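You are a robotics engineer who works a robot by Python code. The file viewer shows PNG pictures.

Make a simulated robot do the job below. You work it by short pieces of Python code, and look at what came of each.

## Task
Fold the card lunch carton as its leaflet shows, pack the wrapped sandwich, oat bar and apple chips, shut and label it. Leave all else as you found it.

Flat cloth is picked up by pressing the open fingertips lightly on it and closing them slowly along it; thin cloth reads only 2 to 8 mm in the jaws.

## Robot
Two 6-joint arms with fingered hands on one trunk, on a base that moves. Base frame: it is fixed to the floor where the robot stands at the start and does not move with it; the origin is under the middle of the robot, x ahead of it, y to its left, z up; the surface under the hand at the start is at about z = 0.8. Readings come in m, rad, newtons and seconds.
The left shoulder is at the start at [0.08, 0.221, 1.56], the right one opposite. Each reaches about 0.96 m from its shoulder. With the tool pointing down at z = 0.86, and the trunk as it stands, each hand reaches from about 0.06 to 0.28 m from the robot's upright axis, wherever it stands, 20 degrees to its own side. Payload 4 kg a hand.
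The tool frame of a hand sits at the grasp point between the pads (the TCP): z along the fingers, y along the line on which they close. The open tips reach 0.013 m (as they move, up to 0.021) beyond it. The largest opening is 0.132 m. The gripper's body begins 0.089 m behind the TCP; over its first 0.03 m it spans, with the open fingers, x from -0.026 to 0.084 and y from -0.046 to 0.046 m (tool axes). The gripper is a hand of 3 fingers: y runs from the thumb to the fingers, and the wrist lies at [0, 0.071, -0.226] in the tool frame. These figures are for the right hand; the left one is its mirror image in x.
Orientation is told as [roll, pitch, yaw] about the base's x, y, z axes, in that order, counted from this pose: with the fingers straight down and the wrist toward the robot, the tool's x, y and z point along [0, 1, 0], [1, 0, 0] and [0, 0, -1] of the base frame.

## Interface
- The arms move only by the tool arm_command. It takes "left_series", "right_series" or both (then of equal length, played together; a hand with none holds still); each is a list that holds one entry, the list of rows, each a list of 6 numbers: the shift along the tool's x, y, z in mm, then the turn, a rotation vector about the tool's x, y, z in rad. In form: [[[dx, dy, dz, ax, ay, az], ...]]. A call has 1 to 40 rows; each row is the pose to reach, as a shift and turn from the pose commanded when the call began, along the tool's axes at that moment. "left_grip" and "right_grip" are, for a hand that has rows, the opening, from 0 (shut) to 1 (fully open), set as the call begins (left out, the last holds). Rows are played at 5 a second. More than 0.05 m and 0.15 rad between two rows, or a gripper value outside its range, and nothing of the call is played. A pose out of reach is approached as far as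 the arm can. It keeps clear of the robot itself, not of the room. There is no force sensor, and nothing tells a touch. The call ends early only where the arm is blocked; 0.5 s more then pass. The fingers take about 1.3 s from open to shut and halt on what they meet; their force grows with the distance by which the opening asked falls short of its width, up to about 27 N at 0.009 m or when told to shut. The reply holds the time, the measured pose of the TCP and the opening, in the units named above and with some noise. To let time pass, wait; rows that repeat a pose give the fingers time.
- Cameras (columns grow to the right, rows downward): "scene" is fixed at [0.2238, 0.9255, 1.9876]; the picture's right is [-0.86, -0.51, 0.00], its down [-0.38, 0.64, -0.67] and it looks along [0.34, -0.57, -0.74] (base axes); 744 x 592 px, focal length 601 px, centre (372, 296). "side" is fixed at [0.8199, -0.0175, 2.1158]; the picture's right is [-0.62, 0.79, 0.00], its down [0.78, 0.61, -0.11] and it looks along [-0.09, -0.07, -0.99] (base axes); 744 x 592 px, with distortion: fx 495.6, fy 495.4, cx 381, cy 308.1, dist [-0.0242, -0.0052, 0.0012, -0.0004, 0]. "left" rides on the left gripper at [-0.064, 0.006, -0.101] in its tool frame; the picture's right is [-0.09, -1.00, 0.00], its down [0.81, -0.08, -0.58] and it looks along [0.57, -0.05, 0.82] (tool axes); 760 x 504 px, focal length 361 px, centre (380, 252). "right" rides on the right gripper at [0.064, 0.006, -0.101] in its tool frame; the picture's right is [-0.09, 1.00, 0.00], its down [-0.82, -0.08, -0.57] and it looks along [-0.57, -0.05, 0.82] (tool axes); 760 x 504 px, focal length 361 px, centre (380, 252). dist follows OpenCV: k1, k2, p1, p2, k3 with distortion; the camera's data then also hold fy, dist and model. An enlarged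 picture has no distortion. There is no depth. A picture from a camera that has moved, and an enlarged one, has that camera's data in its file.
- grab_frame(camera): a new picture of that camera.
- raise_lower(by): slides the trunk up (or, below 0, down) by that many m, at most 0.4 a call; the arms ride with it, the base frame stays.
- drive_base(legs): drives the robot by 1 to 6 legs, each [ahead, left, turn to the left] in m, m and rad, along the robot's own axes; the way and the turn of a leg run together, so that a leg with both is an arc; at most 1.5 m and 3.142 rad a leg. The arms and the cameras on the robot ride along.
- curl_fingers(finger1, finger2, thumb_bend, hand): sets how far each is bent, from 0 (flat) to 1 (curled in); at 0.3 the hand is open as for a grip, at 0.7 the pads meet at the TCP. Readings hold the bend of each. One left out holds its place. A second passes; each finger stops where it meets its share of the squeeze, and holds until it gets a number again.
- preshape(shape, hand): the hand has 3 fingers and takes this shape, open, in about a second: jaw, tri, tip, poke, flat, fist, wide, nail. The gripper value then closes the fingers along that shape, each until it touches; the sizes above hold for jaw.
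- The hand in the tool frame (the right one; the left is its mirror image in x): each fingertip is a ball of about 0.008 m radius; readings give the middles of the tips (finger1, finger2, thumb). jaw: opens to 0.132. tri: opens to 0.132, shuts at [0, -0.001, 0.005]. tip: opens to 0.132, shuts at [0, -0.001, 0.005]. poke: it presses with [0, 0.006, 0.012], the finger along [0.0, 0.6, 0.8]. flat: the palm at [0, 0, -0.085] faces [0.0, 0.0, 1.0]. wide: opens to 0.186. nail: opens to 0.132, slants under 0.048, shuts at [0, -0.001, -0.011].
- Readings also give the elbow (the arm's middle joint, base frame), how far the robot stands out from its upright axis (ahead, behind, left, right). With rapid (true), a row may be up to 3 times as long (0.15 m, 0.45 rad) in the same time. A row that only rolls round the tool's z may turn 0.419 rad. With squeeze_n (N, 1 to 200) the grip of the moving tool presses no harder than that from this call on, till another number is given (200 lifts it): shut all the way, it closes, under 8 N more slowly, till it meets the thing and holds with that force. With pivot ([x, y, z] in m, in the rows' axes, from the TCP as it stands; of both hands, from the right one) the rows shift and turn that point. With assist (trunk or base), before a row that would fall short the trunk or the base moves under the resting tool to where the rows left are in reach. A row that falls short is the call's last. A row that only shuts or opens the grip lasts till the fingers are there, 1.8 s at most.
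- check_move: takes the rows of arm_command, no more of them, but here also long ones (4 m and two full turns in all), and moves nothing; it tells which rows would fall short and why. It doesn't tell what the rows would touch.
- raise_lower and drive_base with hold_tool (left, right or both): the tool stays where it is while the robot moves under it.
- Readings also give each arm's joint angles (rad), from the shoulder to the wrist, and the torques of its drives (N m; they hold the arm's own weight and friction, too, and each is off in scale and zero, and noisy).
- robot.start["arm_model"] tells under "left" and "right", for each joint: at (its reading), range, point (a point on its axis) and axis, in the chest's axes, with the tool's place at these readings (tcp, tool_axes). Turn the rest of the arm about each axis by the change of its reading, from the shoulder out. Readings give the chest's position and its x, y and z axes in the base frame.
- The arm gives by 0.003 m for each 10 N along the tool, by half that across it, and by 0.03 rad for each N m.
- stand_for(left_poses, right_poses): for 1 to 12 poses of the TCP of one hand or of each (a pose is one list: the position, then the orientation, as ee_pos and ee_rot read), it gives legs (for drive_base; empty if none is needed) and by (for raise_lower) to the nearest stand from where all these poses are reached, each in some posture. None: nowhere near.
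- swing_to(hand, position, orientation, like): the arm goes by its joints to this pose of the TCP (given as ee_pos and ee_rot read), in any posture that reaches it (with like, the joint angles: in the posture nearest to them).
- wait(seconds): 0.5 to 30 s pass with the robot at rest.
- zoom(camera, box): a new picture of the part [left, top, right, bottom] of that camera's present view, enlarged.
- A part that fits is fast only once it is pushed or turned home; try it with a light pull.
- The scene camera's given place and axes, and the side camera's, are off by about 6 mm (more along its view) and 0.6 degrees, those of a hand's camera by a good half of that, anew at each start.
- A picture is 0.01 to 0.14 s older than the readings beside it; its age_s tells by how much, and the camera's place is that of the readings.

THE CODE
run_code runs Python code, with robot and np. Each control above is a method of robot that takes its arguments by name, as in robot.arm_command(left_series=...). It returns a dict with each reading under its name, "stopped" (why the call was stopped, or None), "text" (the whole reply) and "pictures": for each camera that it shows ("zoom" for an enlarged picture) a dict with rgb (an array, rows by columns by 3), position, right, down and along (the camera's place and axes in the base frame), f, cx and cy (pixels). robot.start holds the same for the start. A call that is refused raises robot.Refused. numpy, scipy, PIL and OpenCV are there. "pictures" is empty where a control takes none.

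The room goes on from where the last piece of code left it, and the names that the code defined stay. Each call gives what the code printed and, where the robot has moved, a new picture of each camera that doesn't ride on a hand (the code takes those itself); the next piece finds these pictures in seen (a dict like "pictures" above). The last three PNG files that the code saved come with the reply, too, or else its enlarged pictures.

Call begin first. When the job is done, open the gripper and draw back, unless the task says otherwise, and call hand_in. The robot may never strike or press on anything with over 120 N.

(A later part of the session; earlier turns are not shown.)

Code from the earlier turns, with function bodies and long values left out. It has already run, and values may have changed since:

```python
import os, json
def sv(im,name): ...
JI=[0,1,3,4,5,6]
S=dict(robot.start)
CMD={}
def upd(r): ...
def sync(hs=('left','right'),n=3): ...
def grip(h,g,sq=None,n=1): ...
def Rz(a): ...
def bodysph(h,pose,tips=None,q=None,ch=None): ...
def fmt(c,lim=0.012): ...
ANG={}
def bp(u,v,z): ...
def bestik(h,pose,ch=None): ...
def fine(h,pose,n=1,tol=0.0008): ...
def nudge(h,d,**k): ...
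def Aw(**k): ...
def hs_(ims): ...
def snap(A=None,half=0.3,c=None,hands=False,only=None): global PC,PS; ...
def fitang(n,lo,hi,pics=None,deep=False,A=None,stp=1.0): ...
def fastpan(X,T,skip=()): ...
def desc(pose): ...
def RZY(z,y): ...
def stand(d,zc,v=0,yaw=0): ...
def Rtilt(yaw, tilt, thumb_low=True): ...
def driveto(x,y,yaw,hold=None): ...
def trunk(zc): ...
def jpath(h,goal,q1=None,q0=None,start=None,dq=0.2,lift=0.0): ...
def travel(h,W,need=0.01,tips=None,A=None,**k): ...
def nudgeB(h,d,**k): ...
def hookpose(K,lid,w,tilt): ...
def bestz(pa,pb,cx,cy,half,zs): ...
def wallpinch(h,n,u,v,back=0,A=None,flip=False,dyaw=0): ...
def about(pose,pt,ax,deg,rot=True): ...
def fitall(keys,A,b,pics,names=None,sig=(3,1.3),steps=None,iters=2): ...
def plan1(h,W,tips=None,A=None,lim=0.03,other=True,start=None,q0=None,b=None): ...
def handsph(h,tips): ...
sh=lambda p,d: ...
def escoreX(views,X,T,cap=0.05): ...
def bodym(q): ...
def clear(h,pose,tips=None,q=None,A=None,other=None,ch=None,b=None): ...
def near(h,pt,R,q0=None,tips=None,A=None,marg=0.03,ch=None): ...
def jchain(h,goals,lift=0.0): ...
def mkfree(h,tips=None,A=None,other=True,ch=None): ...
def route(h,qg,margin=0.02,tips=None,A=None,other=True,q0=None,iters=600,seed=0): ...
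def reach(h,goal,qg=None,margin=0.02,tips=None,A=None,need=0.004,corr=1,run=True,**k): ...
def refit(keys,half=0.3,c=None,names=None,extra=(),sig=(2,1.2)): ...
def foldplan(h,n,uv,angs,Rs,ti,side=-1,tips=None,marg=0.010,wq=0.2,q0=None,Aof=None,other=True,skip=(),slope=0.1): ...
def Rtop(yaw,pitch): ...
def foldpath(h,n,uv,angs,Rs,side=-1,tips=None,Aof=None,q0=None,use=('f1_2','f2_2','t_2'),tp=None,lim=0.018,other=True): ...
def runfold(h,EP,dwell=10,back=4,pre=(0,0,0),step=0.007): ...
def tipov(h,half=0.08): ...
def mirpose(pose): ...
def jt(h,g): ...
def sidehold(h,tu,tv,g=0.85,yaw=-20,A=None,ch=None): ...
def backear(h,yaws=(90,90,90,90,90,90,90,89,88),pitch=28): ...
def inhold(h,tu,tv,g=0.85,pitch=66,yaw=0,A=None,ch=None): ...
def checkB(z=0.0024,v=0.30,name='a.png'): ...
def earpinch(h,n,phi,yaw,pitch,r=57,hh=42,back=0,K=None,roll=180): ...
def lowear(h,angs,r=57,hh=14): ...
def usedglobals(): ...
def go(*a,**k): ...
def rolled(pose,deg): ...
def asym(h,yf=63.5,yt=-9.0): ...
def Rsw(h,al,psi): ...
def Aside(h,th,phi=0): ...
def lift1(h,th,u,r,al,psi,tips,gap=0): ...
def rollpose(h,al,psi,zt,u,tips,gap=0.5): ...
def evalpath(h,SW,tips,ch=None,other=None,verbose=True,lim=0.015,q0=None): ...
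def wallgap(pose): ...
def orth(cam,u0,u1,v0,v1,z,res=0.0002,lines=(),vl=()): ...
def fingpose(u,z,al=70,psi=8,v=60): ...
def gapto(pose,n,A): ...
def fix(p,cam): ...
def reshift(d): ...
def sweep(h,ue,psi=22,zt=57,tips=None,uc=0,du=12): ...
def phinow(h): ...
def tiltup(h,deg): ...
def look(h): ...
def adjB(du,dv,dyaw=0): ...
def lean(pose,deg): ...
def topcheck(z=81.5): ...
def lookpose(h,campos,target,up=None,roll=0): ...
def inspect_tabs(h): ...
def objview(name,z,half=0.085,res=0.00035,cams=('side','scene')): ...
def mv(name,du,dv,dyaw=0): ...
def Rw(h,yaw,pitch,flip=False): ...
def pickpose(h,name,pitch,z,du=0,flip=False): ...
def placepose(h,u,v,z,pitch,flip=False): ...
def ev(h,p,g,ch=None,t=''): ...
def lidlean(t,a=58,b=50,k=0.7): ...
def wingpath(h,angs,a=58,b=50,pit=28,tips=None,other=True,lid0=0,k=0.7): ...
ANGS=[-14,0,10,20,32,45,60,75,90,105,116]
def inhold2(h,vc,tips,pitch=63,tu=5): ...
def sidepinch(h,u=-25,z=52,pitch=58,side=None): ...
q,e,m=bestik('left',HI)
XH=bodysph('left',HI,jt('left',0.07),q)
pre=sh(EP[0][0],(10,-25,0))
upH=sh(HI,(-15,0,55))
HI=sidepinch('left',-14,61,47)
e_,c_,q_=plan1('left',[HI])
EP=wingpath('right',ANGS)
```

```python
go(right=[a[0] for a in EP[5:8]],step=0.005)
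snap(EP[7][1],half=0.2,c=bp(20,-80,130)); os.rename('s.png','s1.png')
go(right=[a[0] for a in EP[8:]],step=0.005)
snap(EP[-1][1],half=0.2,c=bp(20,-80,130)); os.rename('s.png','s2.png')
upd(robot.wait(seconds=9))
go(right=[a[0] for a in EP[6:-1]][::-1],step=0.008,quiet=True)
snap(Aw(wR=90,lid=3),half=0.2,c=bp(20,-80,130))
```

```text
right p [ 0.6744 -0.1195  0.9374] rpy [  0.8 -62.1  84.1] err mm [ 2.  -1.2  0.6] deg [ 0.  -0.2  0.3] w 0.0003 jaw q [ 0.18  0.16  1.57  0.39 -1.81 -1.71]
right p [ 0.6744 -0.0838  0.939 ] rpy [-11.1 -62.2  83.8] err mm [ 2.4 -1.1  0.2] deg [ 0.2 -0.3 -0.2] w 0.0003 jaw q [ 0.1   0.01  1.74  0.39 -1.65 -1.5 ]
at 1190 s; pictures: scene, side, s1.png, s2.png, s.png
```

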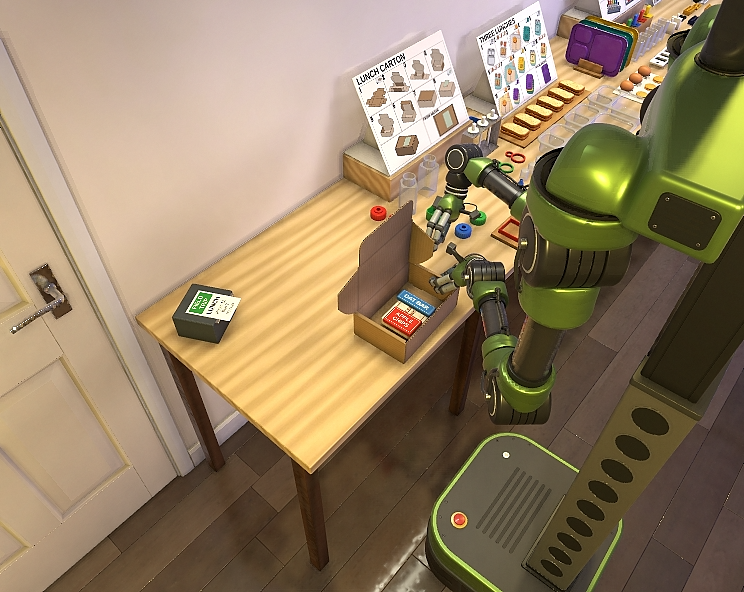

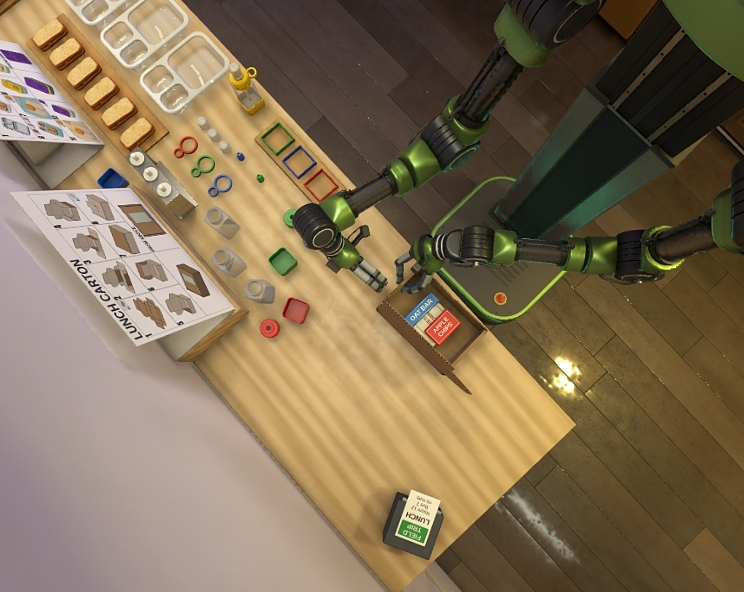

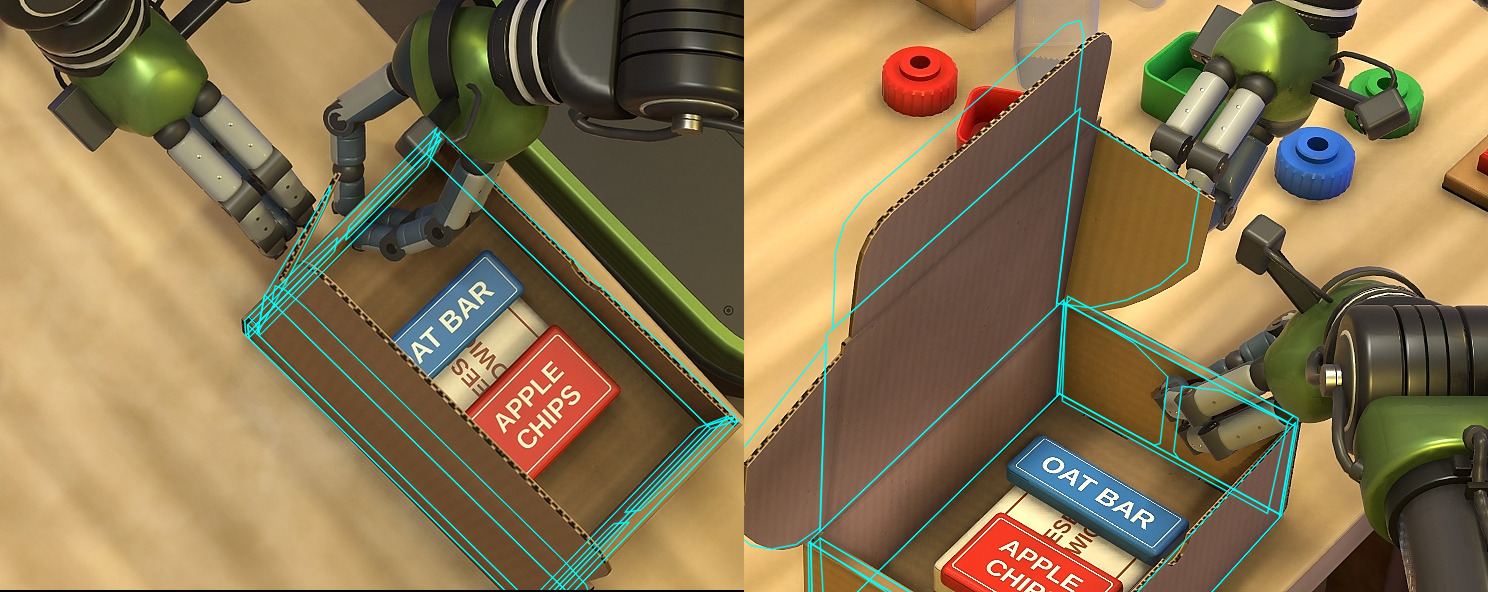

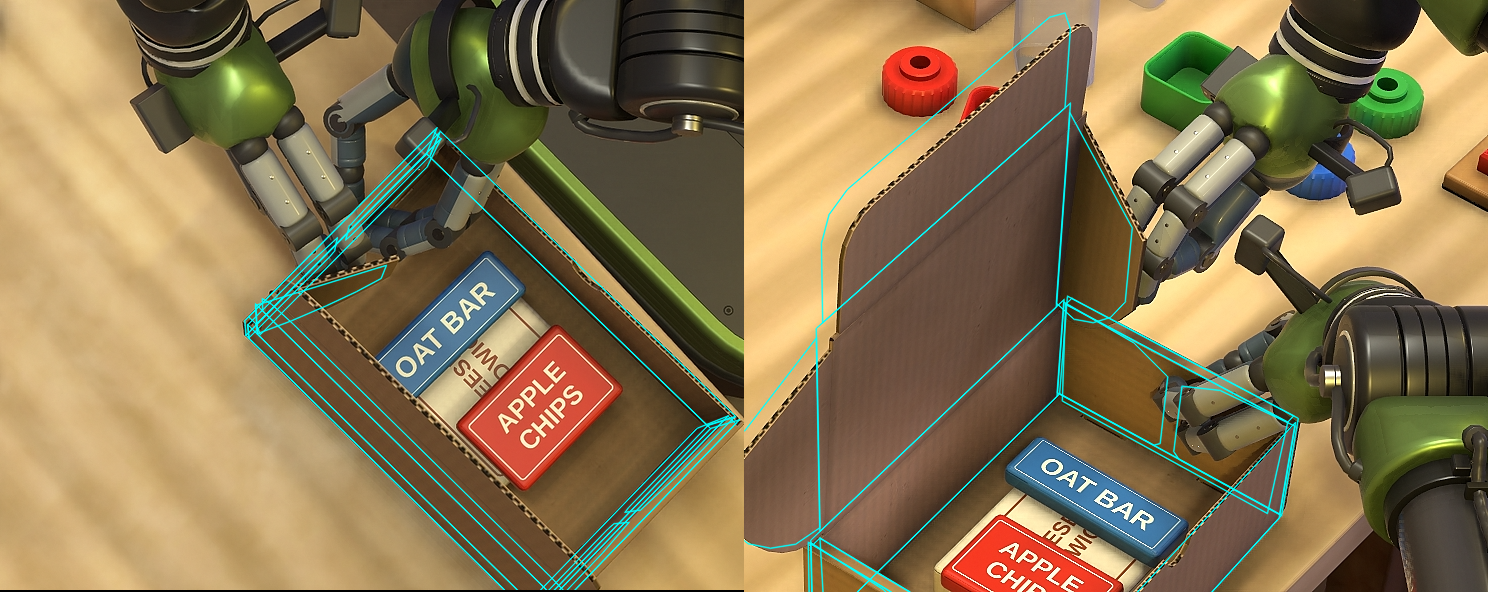

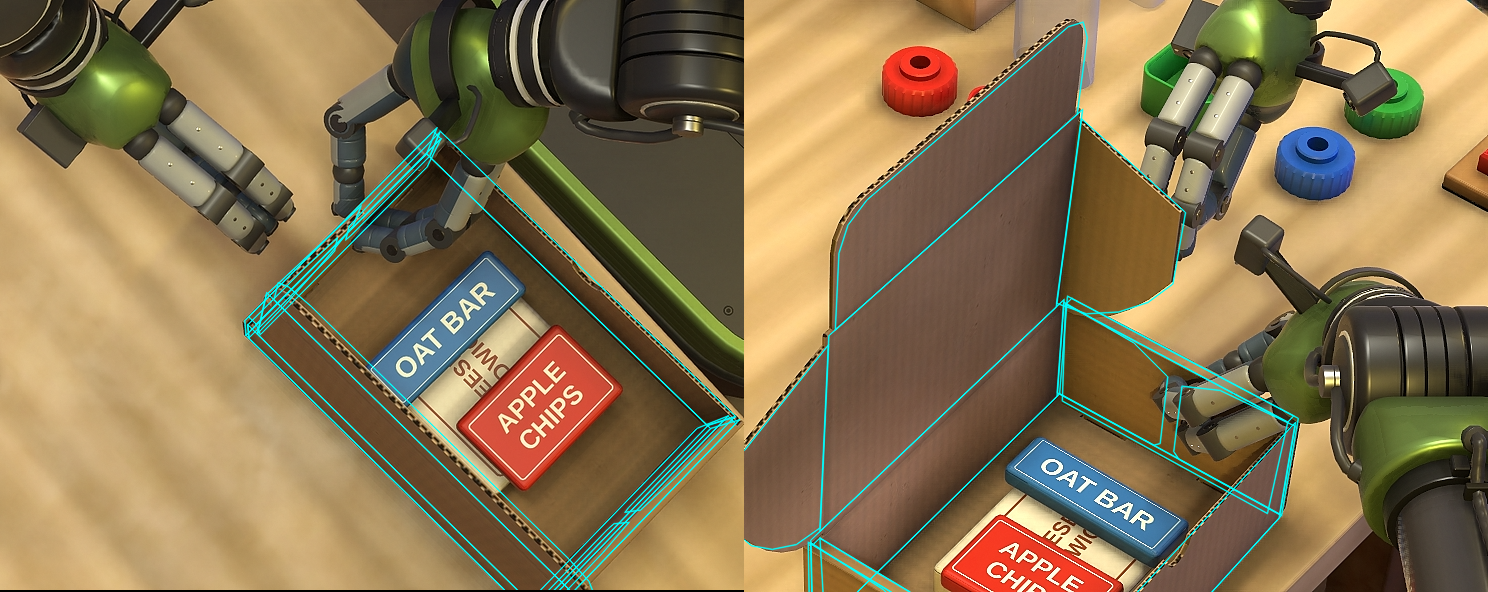

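```python
ANG['wR']=90; ANG['lid']=2
def wingcheck():
    ims=[orth(c,-30,100,-135,135,199,0.00036,lines=(7,77),vl=(-107,107)) for c in('side','scene')]
    ims2=[orth(c,-30,100,-135,135,223,0.00036,lines=(7,77),vl=(-107,107)) for c in('side','scene')]
    sv(np.vstack([hs_(ims),hs_(ims2)]),'a.png')
wingcheck()
snap(half=0.16,c=bp(40,-80,160)); print(fitang('lid',-4,10,deep=True,stp=0.5)); print(fitang('wR',75,105,stp=0.5))
```

```text
lid = 2.5 score 10.19 next 2.70
2.5
wR = 88.5 score 4.72 next 4.10
88.5
at 1190 s; pictures: a.png, s.png
```

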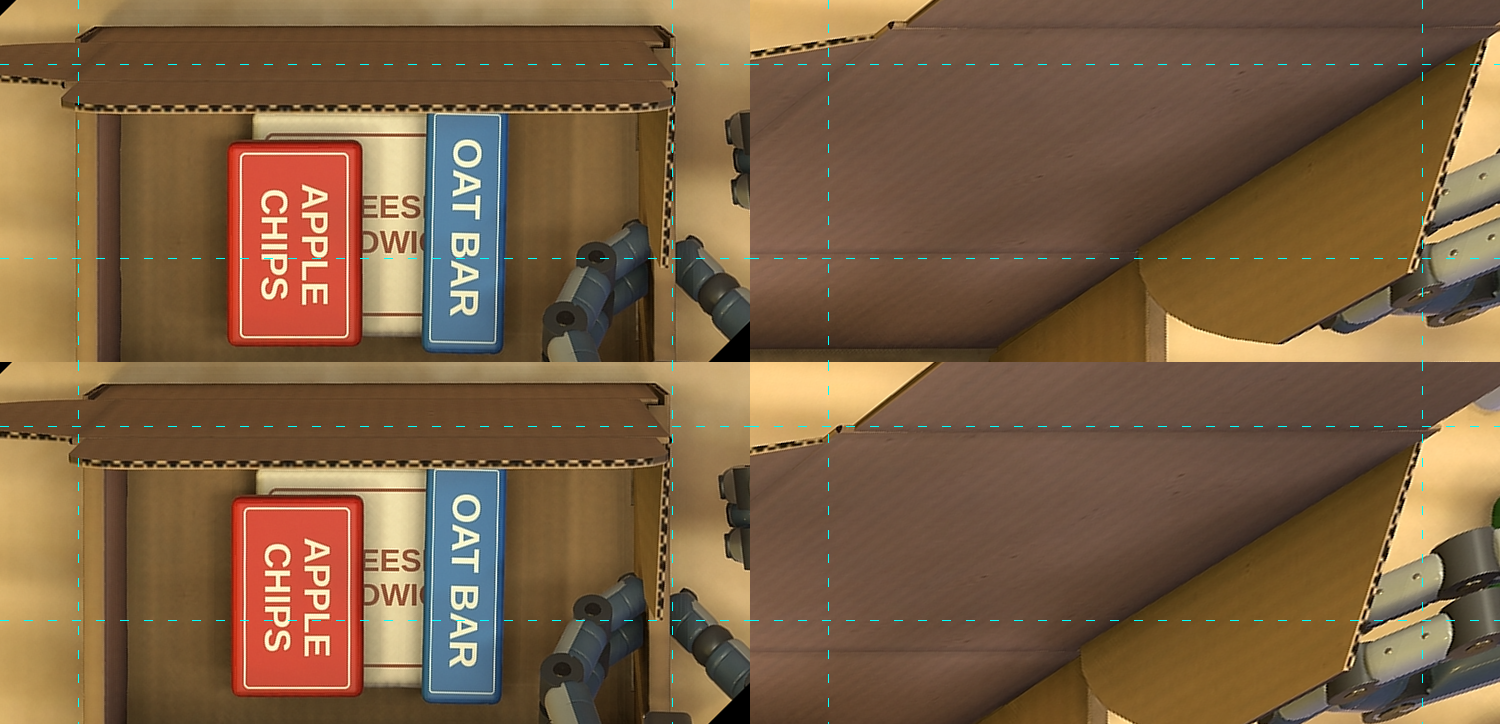

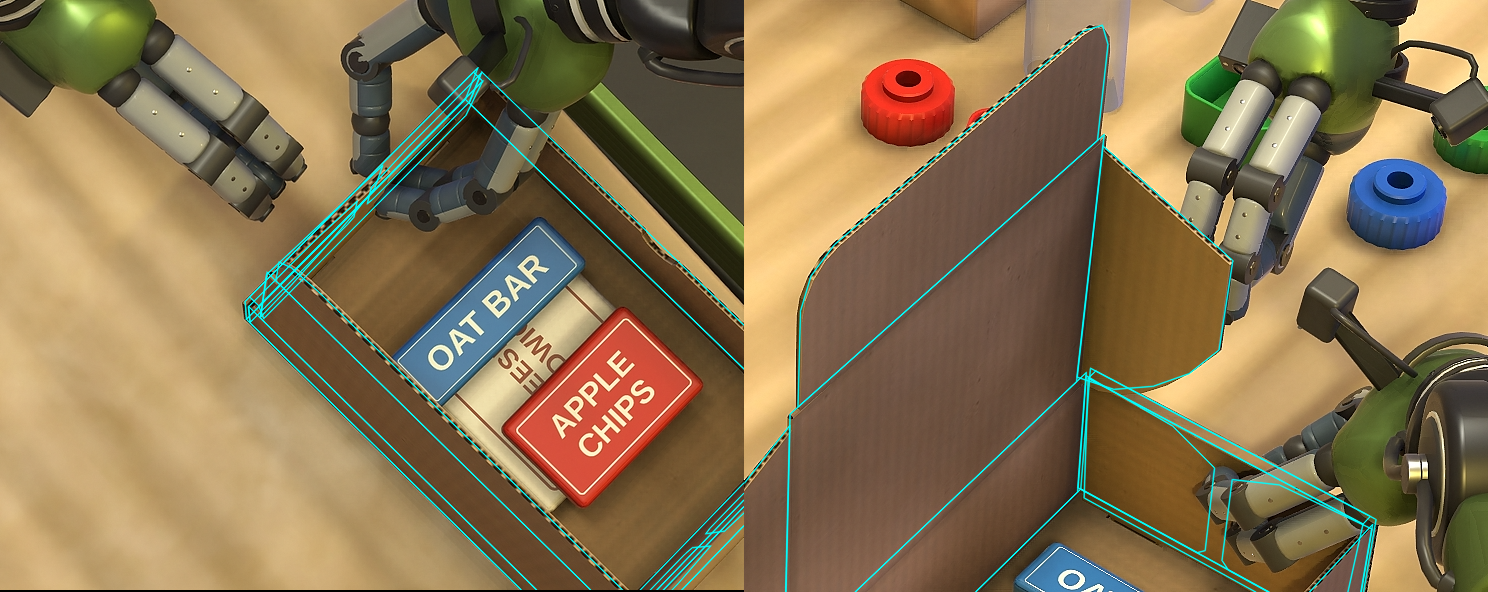

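```python
ANG['wR']=91; ANG['lid']=2.5
go(right=sh(CMD['right'],(-40,-90,20)),quiet=True)
nudge('left',[0,0,1.5],quiet=True); grip('left',0.3); sync('left',1)
W=[sh(CMD['left'],(-35,0,60)),sh(CMD['left'],(-60,60,90))]
e_,c_,q_=plan1('left',W); assert c_>0.004
go(left=W,step=0.015,quiet=True)
topcheck()
grip('left',0,15); grip('right',0.3,200)
```

```text
left grip 0.3 [[-0.0119, 0.0274, 0.005], [0.0125, 0.0273, 0.0049], [0.0, -0.0297, 0.0046]] [0.58, 0.58, 0.58] 0.0394 None
l e0 m0.48 dq0.04 [-0.9 -0.3  2.1 -0.  -0.8  2.2] iR:12(f2_2) pR:12(f2_2) F:13(f2_1) eFR:16(f2_2) SR:18(f2_2) eKR:23(f1_2) wR:26(cam)
left grip 0 [[-0.0125, 0.0028, 0.0051], [0.0123, 0.0028, 0.005], [-0.0003, -0.0074, 0.0038]] [0.72, 0.72, 0.7] 0.0001 None
right grip 0.3 [[0.0123, 0.0266, 0.0055], [-0.0112, 0.0276, 0.0049], [0.0003, -0.0294, 0.0034]] [0.58, 0.58, 0.59] 0.0383 None
at 1199 s; pictures: scene, side, a.png
```

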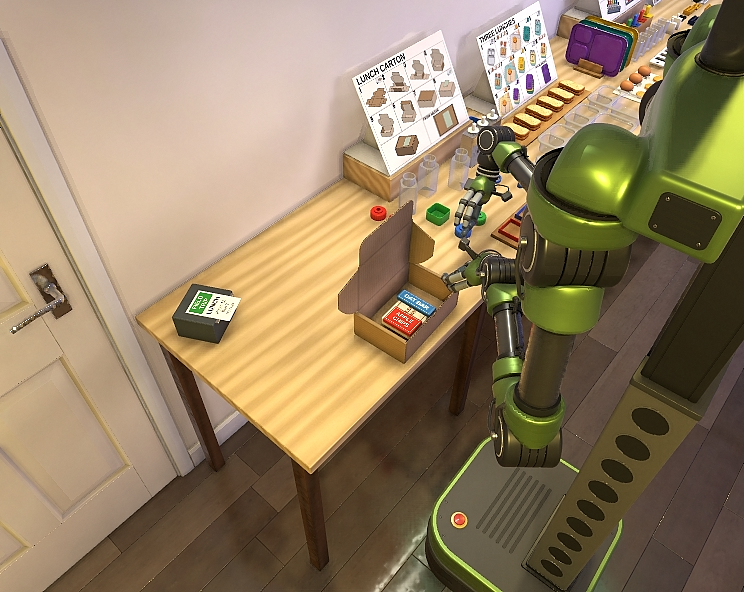

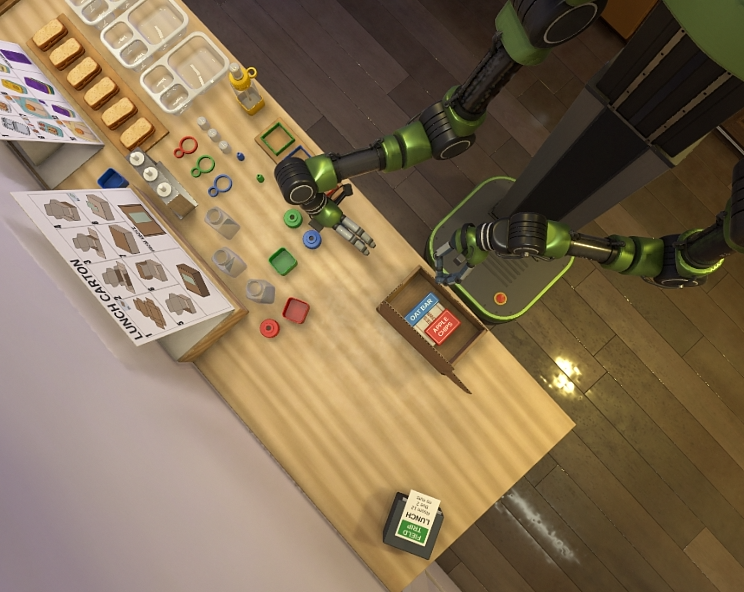

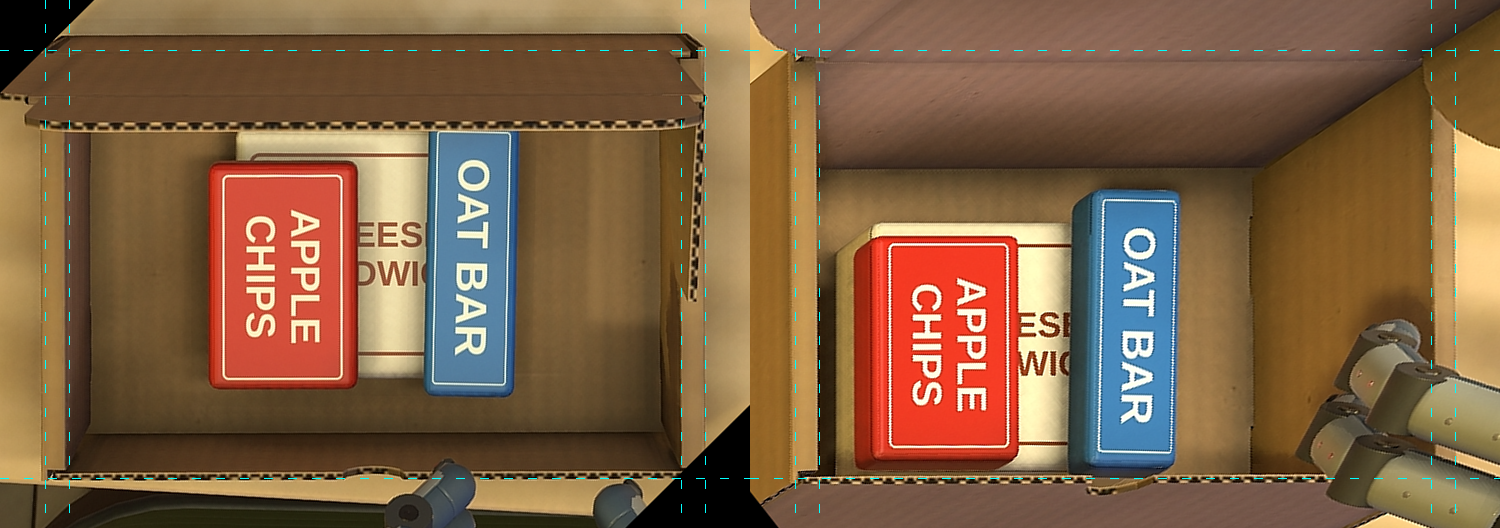

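```python
adjB(-0.4,1.0,0.3)
HI=sidepinch('right',-14,61,47); q,e,m=bestik('right',HI)
print('e%.0f m%.2f'%(e*1000,m),np.round(q[JI],1),fmt(clear('right',HI,jt('right',0.3),q),0.03))
XH=bodysph('right',HI,jt('right',0.07),q)
ANG['lid']=1.5
EP=wingpath('left',ANGS,other=XH,lid0=1.5)
pre=sh(EP[0][0],(10,25,0))
reach('left',pre,EP[0][2],margin=0.03)
upH=sh(HI,(-15,0,55))
reach('right',upH,margin=0.025); fine('right',upH,1)
e_,c_,q_=plan1('right',[HI]); assert c_>0.004
go(right=HI,step=0.01); fine('right',HI,1)
grip('right',0,24); upd(robot.wait(seconds=0.5)); print(S['right_fingertips'],S['right_grip_width'])
nudge('right',[0,0,-2.5],step=0.002)
go(left=EP[0][0],quiet=True); fine('left',EP[0][0],1)
topcheck(); snap(half=0.2,c=bp(10,110,90),hands=True)
```

```text
e0 m0.90 [-0.9 -0.1  1.6  0.1 -0.6  2.1] F:9(f2_0) SL:15(t_2) iL:16(f2_2) eFL:18(t_2) pL:18(f1_2) eKL:21(f1_2) chips:22(f2_2)
-14 e0 m0.20 p[110 153 141] z[-0.37 -0.82 -0.44] y[ 0.   -0.47  0.88] [ 0.2  0.6  0.8  0.3 -1.8 -2. ] wL:-0(f1_2) | rest 5(f1_1)
0 e0 m0.17 p[ 98 160 141] z[-0.37 -0.82 -0.44] y[ 0.   -0.47  0.88] [ 0.2  0.6  0.9  0.3 -1.8 -2. ] wL:-0(f1_2) | rest 7(f1_1)
10 e0 m0.13 p[ 84 162 141] z[-0.36 -0.82 -0.44] y[-0.   -0.47  0.88] [ 0.2  0.5  1.   0.3 -1.9 -2. ] wL:-0(f1_2) | rest 9(f1_1)
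20 e0 m0.10 p[ 68 163 139] z[-0.36 -0.83 -0.44] y[ 0.   -0.47  0.88] [ 0.2  0.5  1.1  0.3 -1.9 -2. ] wL:0(f1_2) | rest 12(f1_1)
32 e0 m0.10 p[ 52 161 135] z[-0.3  -0.84 -0.45] y[-0.   -0.47  0.88] [ 0.2  0.4  1.2  0.3 -1.9 -1.9] wL:-0(f1_2) | rest 13(f1_1)
45 e0 m0.11 p[ 42 156 134] z[-0.24 -0.86 -0.46] y[ 0.   -0.47  0.88] [ 0.2  0.3  1.3  0.3 -1.9 -1.9] wL:-0(f1_2) | rest 11(f1_1)
60 e0 m0.15 p[ 34 148 135] z[-0.13 -0.88 -0.47] y[ 0.   -0.47  0.88] [ 0.2  0.2  1.5  0.4 -1.9 -1.8] wL:-0(f1_2) | rest 9(f1_1)
75 e0 m0.20 p[ 29 136 138] z[-0.02 -0.88 -0.47] y[-0.   -0.47  0.88] [ 0.2  0.1  1.6  0.4 -1.8 -1.7] wL:0(f1_2) | rest 8(f1_1)
90 e0 m0.26 p[ 26 121 139] z[ 0.06 -0.88 -0.47] y[ 0.   -0.47  0.88] [ 0.2  0.1  1.7  0.4 -1.8 -1.6] wL:0(f1_2) | rest 7(f1_1)
105 e0 m0.32 p[ 24 109 139] z[ 0.14 -0.87 -0.46] y[-0.   -0.47  0.88] [ 0.2  0.   1.7  0.4 -1.7 -1.5] wL:0(f2_2) | rest 8(f2_1)
116 e0 m0.36 p[ 25 100 139] z[ 0.18 -0.87 -0.46] y[-0.   -0.47  0.88] [ 0.1 -0.   1.8  0.4 -1.6 -1.5] wL:0(f2_2) other:16(f1_0) | rest 8(f2_1)
l e0 m0.24 dq0.06 [ 0.2  0.7  0.7  0.3 -1.8 -2. ] wL:22(f1_2) wR:26(f2_2)
left p [0.7951 0.1852 0.9423] rpy [-22.1 -61.9 -96. ] err mm [-0.9 -0.8  1.3] deg [ 0.1  0.1 -0.1] w 0.0001 jaw q [ 0.2   0.67  0.78  0.28 -1.8  -2.03]
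r e0 m0.03 dq0.06 [-0.9 -0.1  1.8  0.  -0.7  2.2] pL:28(f2_2) iL:28(f2_2)
right p [0.639  0.1402 0.9195] rpy [ 43.1  -0.2 -96.1] err mm [ 1.2  1.  -0.2] deg [-0.2 -0.1  0.2] w 0.0384 jaw q [-0.92 -0.13  1.83 -0.   -0.73  2.17]
right p [0.6377 0.1379 0.9197] rpy [ 42.9   0.2 -96.1] err mm [-0.1 -1.3  0. ] deg [0.2 0.1 0.2] w 0.0384 jaw q [-0.91 -0.13  1.84  0.01 -0.73  2.17]
r e0 m0.78 dq0.06 [-0.9 -0.1  1.6  0.1 -0.6  2.1] F:10(f2_0) iL:15(f1_2) pL:15(f1_2) SL:16(t_2) eFL:19(f1_2) eKL:20(f1_2) chips:22(f2_2)
right p [0.6524 0.1361 0.8658] rpy [ 42.9   0.1 -96.1] err mm [-0.3 -1.4  1.1] deg [0.1 0.1 0.2] w 0.0384 jaw q [-0.87 -0.1   1.65  0.07 -0.58  2.1 ]
right p [0.6547 0.1379 0.8644] rpy [ 42.9   0.1 -96.1] err mm [ 2.   0.4 -0.3] deg [0.1 0.1 0.2] w 0.0384 jaw q [-0.87 -0.09  1.64  0.06 -0.57  2.1 ]
right grip 0 [[0.0117, 0.012, 0.0052], [-0.0118, 0.0129, 0.005], [0.0, -0.0092, 0.0024]] [0.68, 0.68, 0.69] 0.0058 None
[[0.0117, 0.012, 0.0052], [-0.0118, 0.0129, 0.005], [0.0, -0.0092, 0.0024]] 0.0058
right p [0.653  0.1383 0.8641] rpy [ 42.9   0.2 -96.3] err mm [0.3 0.8 1.9] deg [ 0.2  0.1 -0. ] w 0.0059 jaw q [-0.88 -0.09  1.64  0.06 -0.57  2.1 ]
left p [0.7836 0.1619 0.9416] rpy [-22.  -61.9 -96.1] err mm [0. 0. 0.] deg [0. 0. 0.] w 0.0001 jaw q [ 0.16  0.61  0.88  0.3  -1.83 -1.98]
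at 1240 s; pictures: scene, side, a.png, s.png
```

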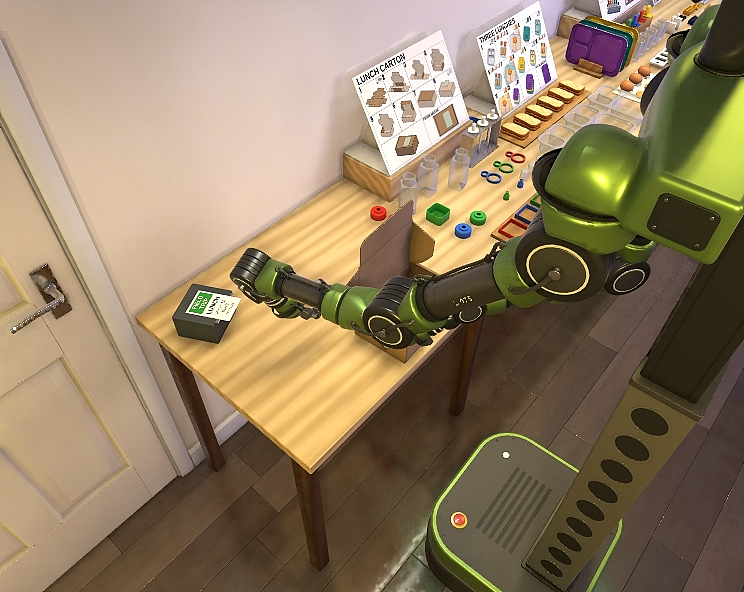

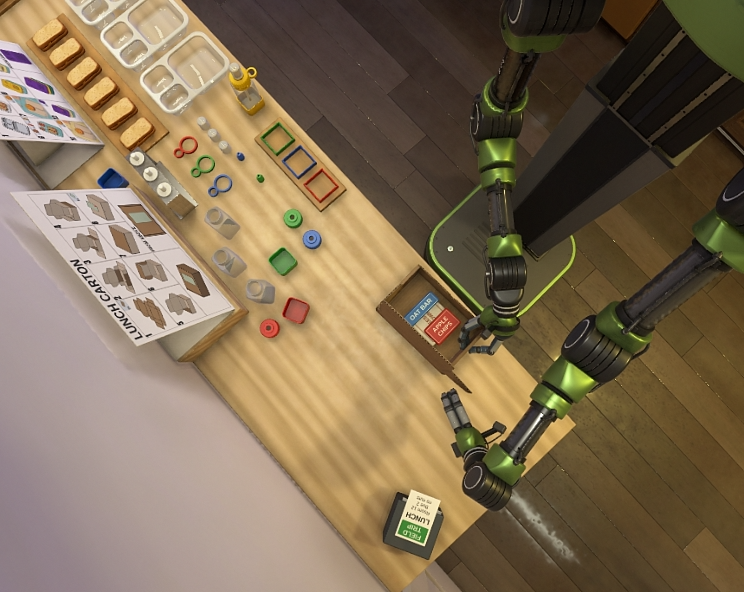

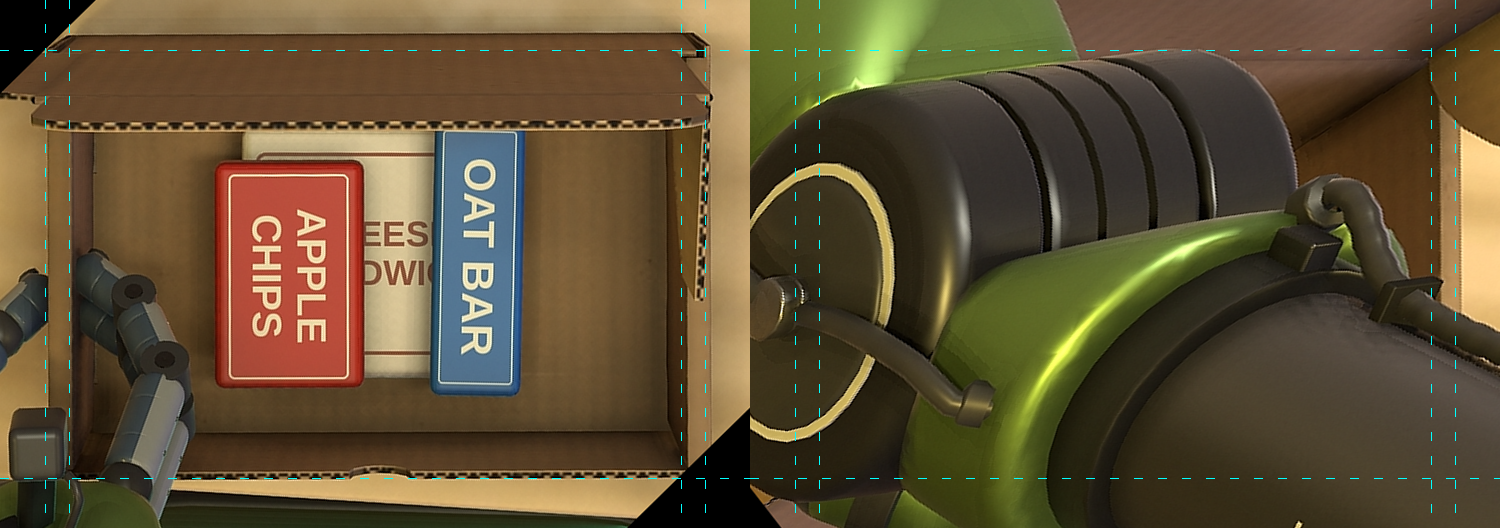

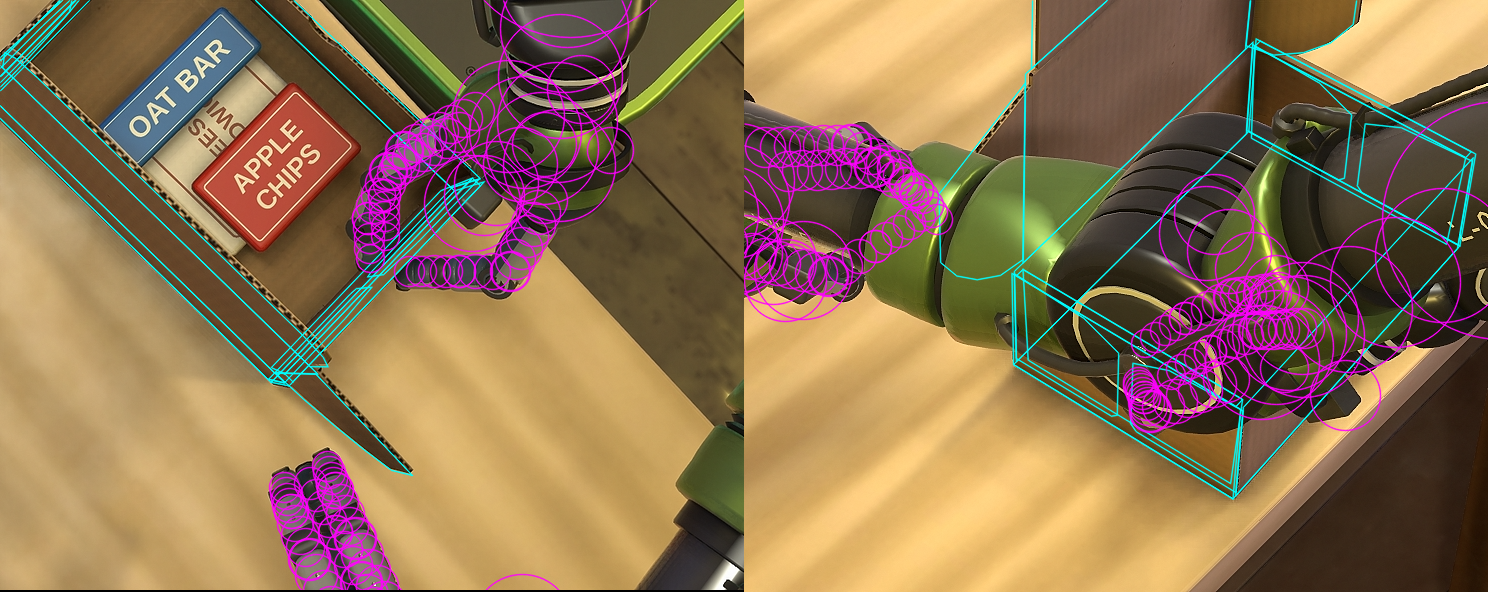

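```python
adjB(0,-1.5,0)
EP=wingpath('left',ANGS,lid0=1.5)
go(left=[a[0] for a in EP[:5]],step=0.005)
snap(EP[4][1],half=0.2,c=bp(20,60,130)); os.rename('s.png','s1.png')
go(left=[a[0] for a in EP[5:]],step=0.005)
snap(EP[-1][1],half=0.2,c=bp(20,60,130)); os.rename('s.png','s2.png')
upd(robot.wait(seconds=9))
go(left=[a[0] for a in EP[6:-1]][::-1]+[sh(EP[6][0],(0,60,0))],step=0.008,quiet=True)
wingcheck()
```

```text
-14 e0 m0.20 p[110 153 141] z[-0.37 -0.82 -0.44] y[ 0.   -0.47  0.88] [ 0.2  0.6  0.8  0.3 -1.8 -2. ] wL:-0(f1_2) | rest 5(f1_1)
0 e0 m0.17 p[ 98 160 141] z[-0.37 -0.82 -0.44] y[ 0.   -0.47  0.88] [ 0.2  0.6  0.9  0.3 -1.8 -2. ] wL:-0(f1_2) | rest 7(f1_1)
10 e0 m0.13 p[ 84 162 141] z[-0.36 -0.82 -0.44] y[-0.   -0.47  0.88] [ 0.2  0.5  1.   0.3 -1.9 -2. ] wL:-0(f1_2) | rest 9(f1_1)
20 e0 m0.10 p[ 68 163 139] z[-0.36 -0.83 -0.44] y[ 0.   -0.47  0.88] [ 0.2  0.5  1.1  0.3 -1.9 -2. ] wL:0(f1_2) | rest 12(f1_1)
32 e0 m0.10 p[ 52 161 135] z[-0.3  -0.84 -0.45] y[-0.   -0.47  0.88] [ 0.2  0.4  1.2  0.3 -1.9 -1.9] wL:-0(f1_2) | rest 13(f1_1)
45 e0 m0.11 p[ 42 156 134] z[-0.24 -0.86 -0.46] y[ 0.   -0.47  0.88] [ 0.2  0.3  1.3  0.3 -1.9 -1.9] wL:-0(f1_2) | rest 11(f1_1)
60 e0 m0.15 p[ 34 148 135] z[-0.13 -0.88 -0.47] y[ 0.   -0.47  0.88] [ 0.2  0.2  1.5  0.4 -1.9 -1.8] wL:-0(f1_2) | rest 9(f1_1)
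75 e0 m0.20 p[ 29 136 138] z[-0.02 -0.88 -0.47] y[-0.   -0.47  0.88] [ 0.2  0.1  1.6  0.4 -1.8 -1.7] wL:0(f1_2) | rest 8(f1_1)
90 e0 m0.26 p[ 26 121 139] z[ 0.06 -0.88 -0.47] y[ 0.   -0.47  0.88] [ 0.2  0.1  1.7  0.4 -1.7 -1.6] wL:0(f1_2) | rest 7(f1_1)
105 e0 m0.32 p[ 24 109 139] z[ 0.14 -0.87 -0.46] y[-0.   -0.47  0.88] [ 0.1  0.   1.7  0.4 -1.7 -1.5] wL:0(f2_2) | rest 8(f2_1)
116 e0 m0.36 p[ 25 100 139] z[ 0.18 -0.87 -0.46] y[-0.   -0.47  0.88] [ 0.1 -0.   1.8  0.4 -1.6 -1.5] wL:0(f2_2) other:15(f1_0) | rest 8(f2_1)
left p [0.7268 0.1759 0.9349] rpy [-17.3 -61.9 -96.5] err mm [ 0.4  1.  -0.4] deg [ 0.  -0.2 -0. ] w 0.0001 jaw q [ 0.2   0.37  1.26  0.32 -1.92 -1.93]
left p [0.6939 0.1206 0.9391] rpy [ 10.7 -62.2 -96.2] err mm [ 1.2  3.2 -0.3] deg [-0.2 -0.1  0.3] w 0.0001 jaw q [ 0.13 -0.03  1.79  0.39 -1.65 -1.47]
at 1260 s; pictures: scene, side, s1.png, s2.png, a.png
```

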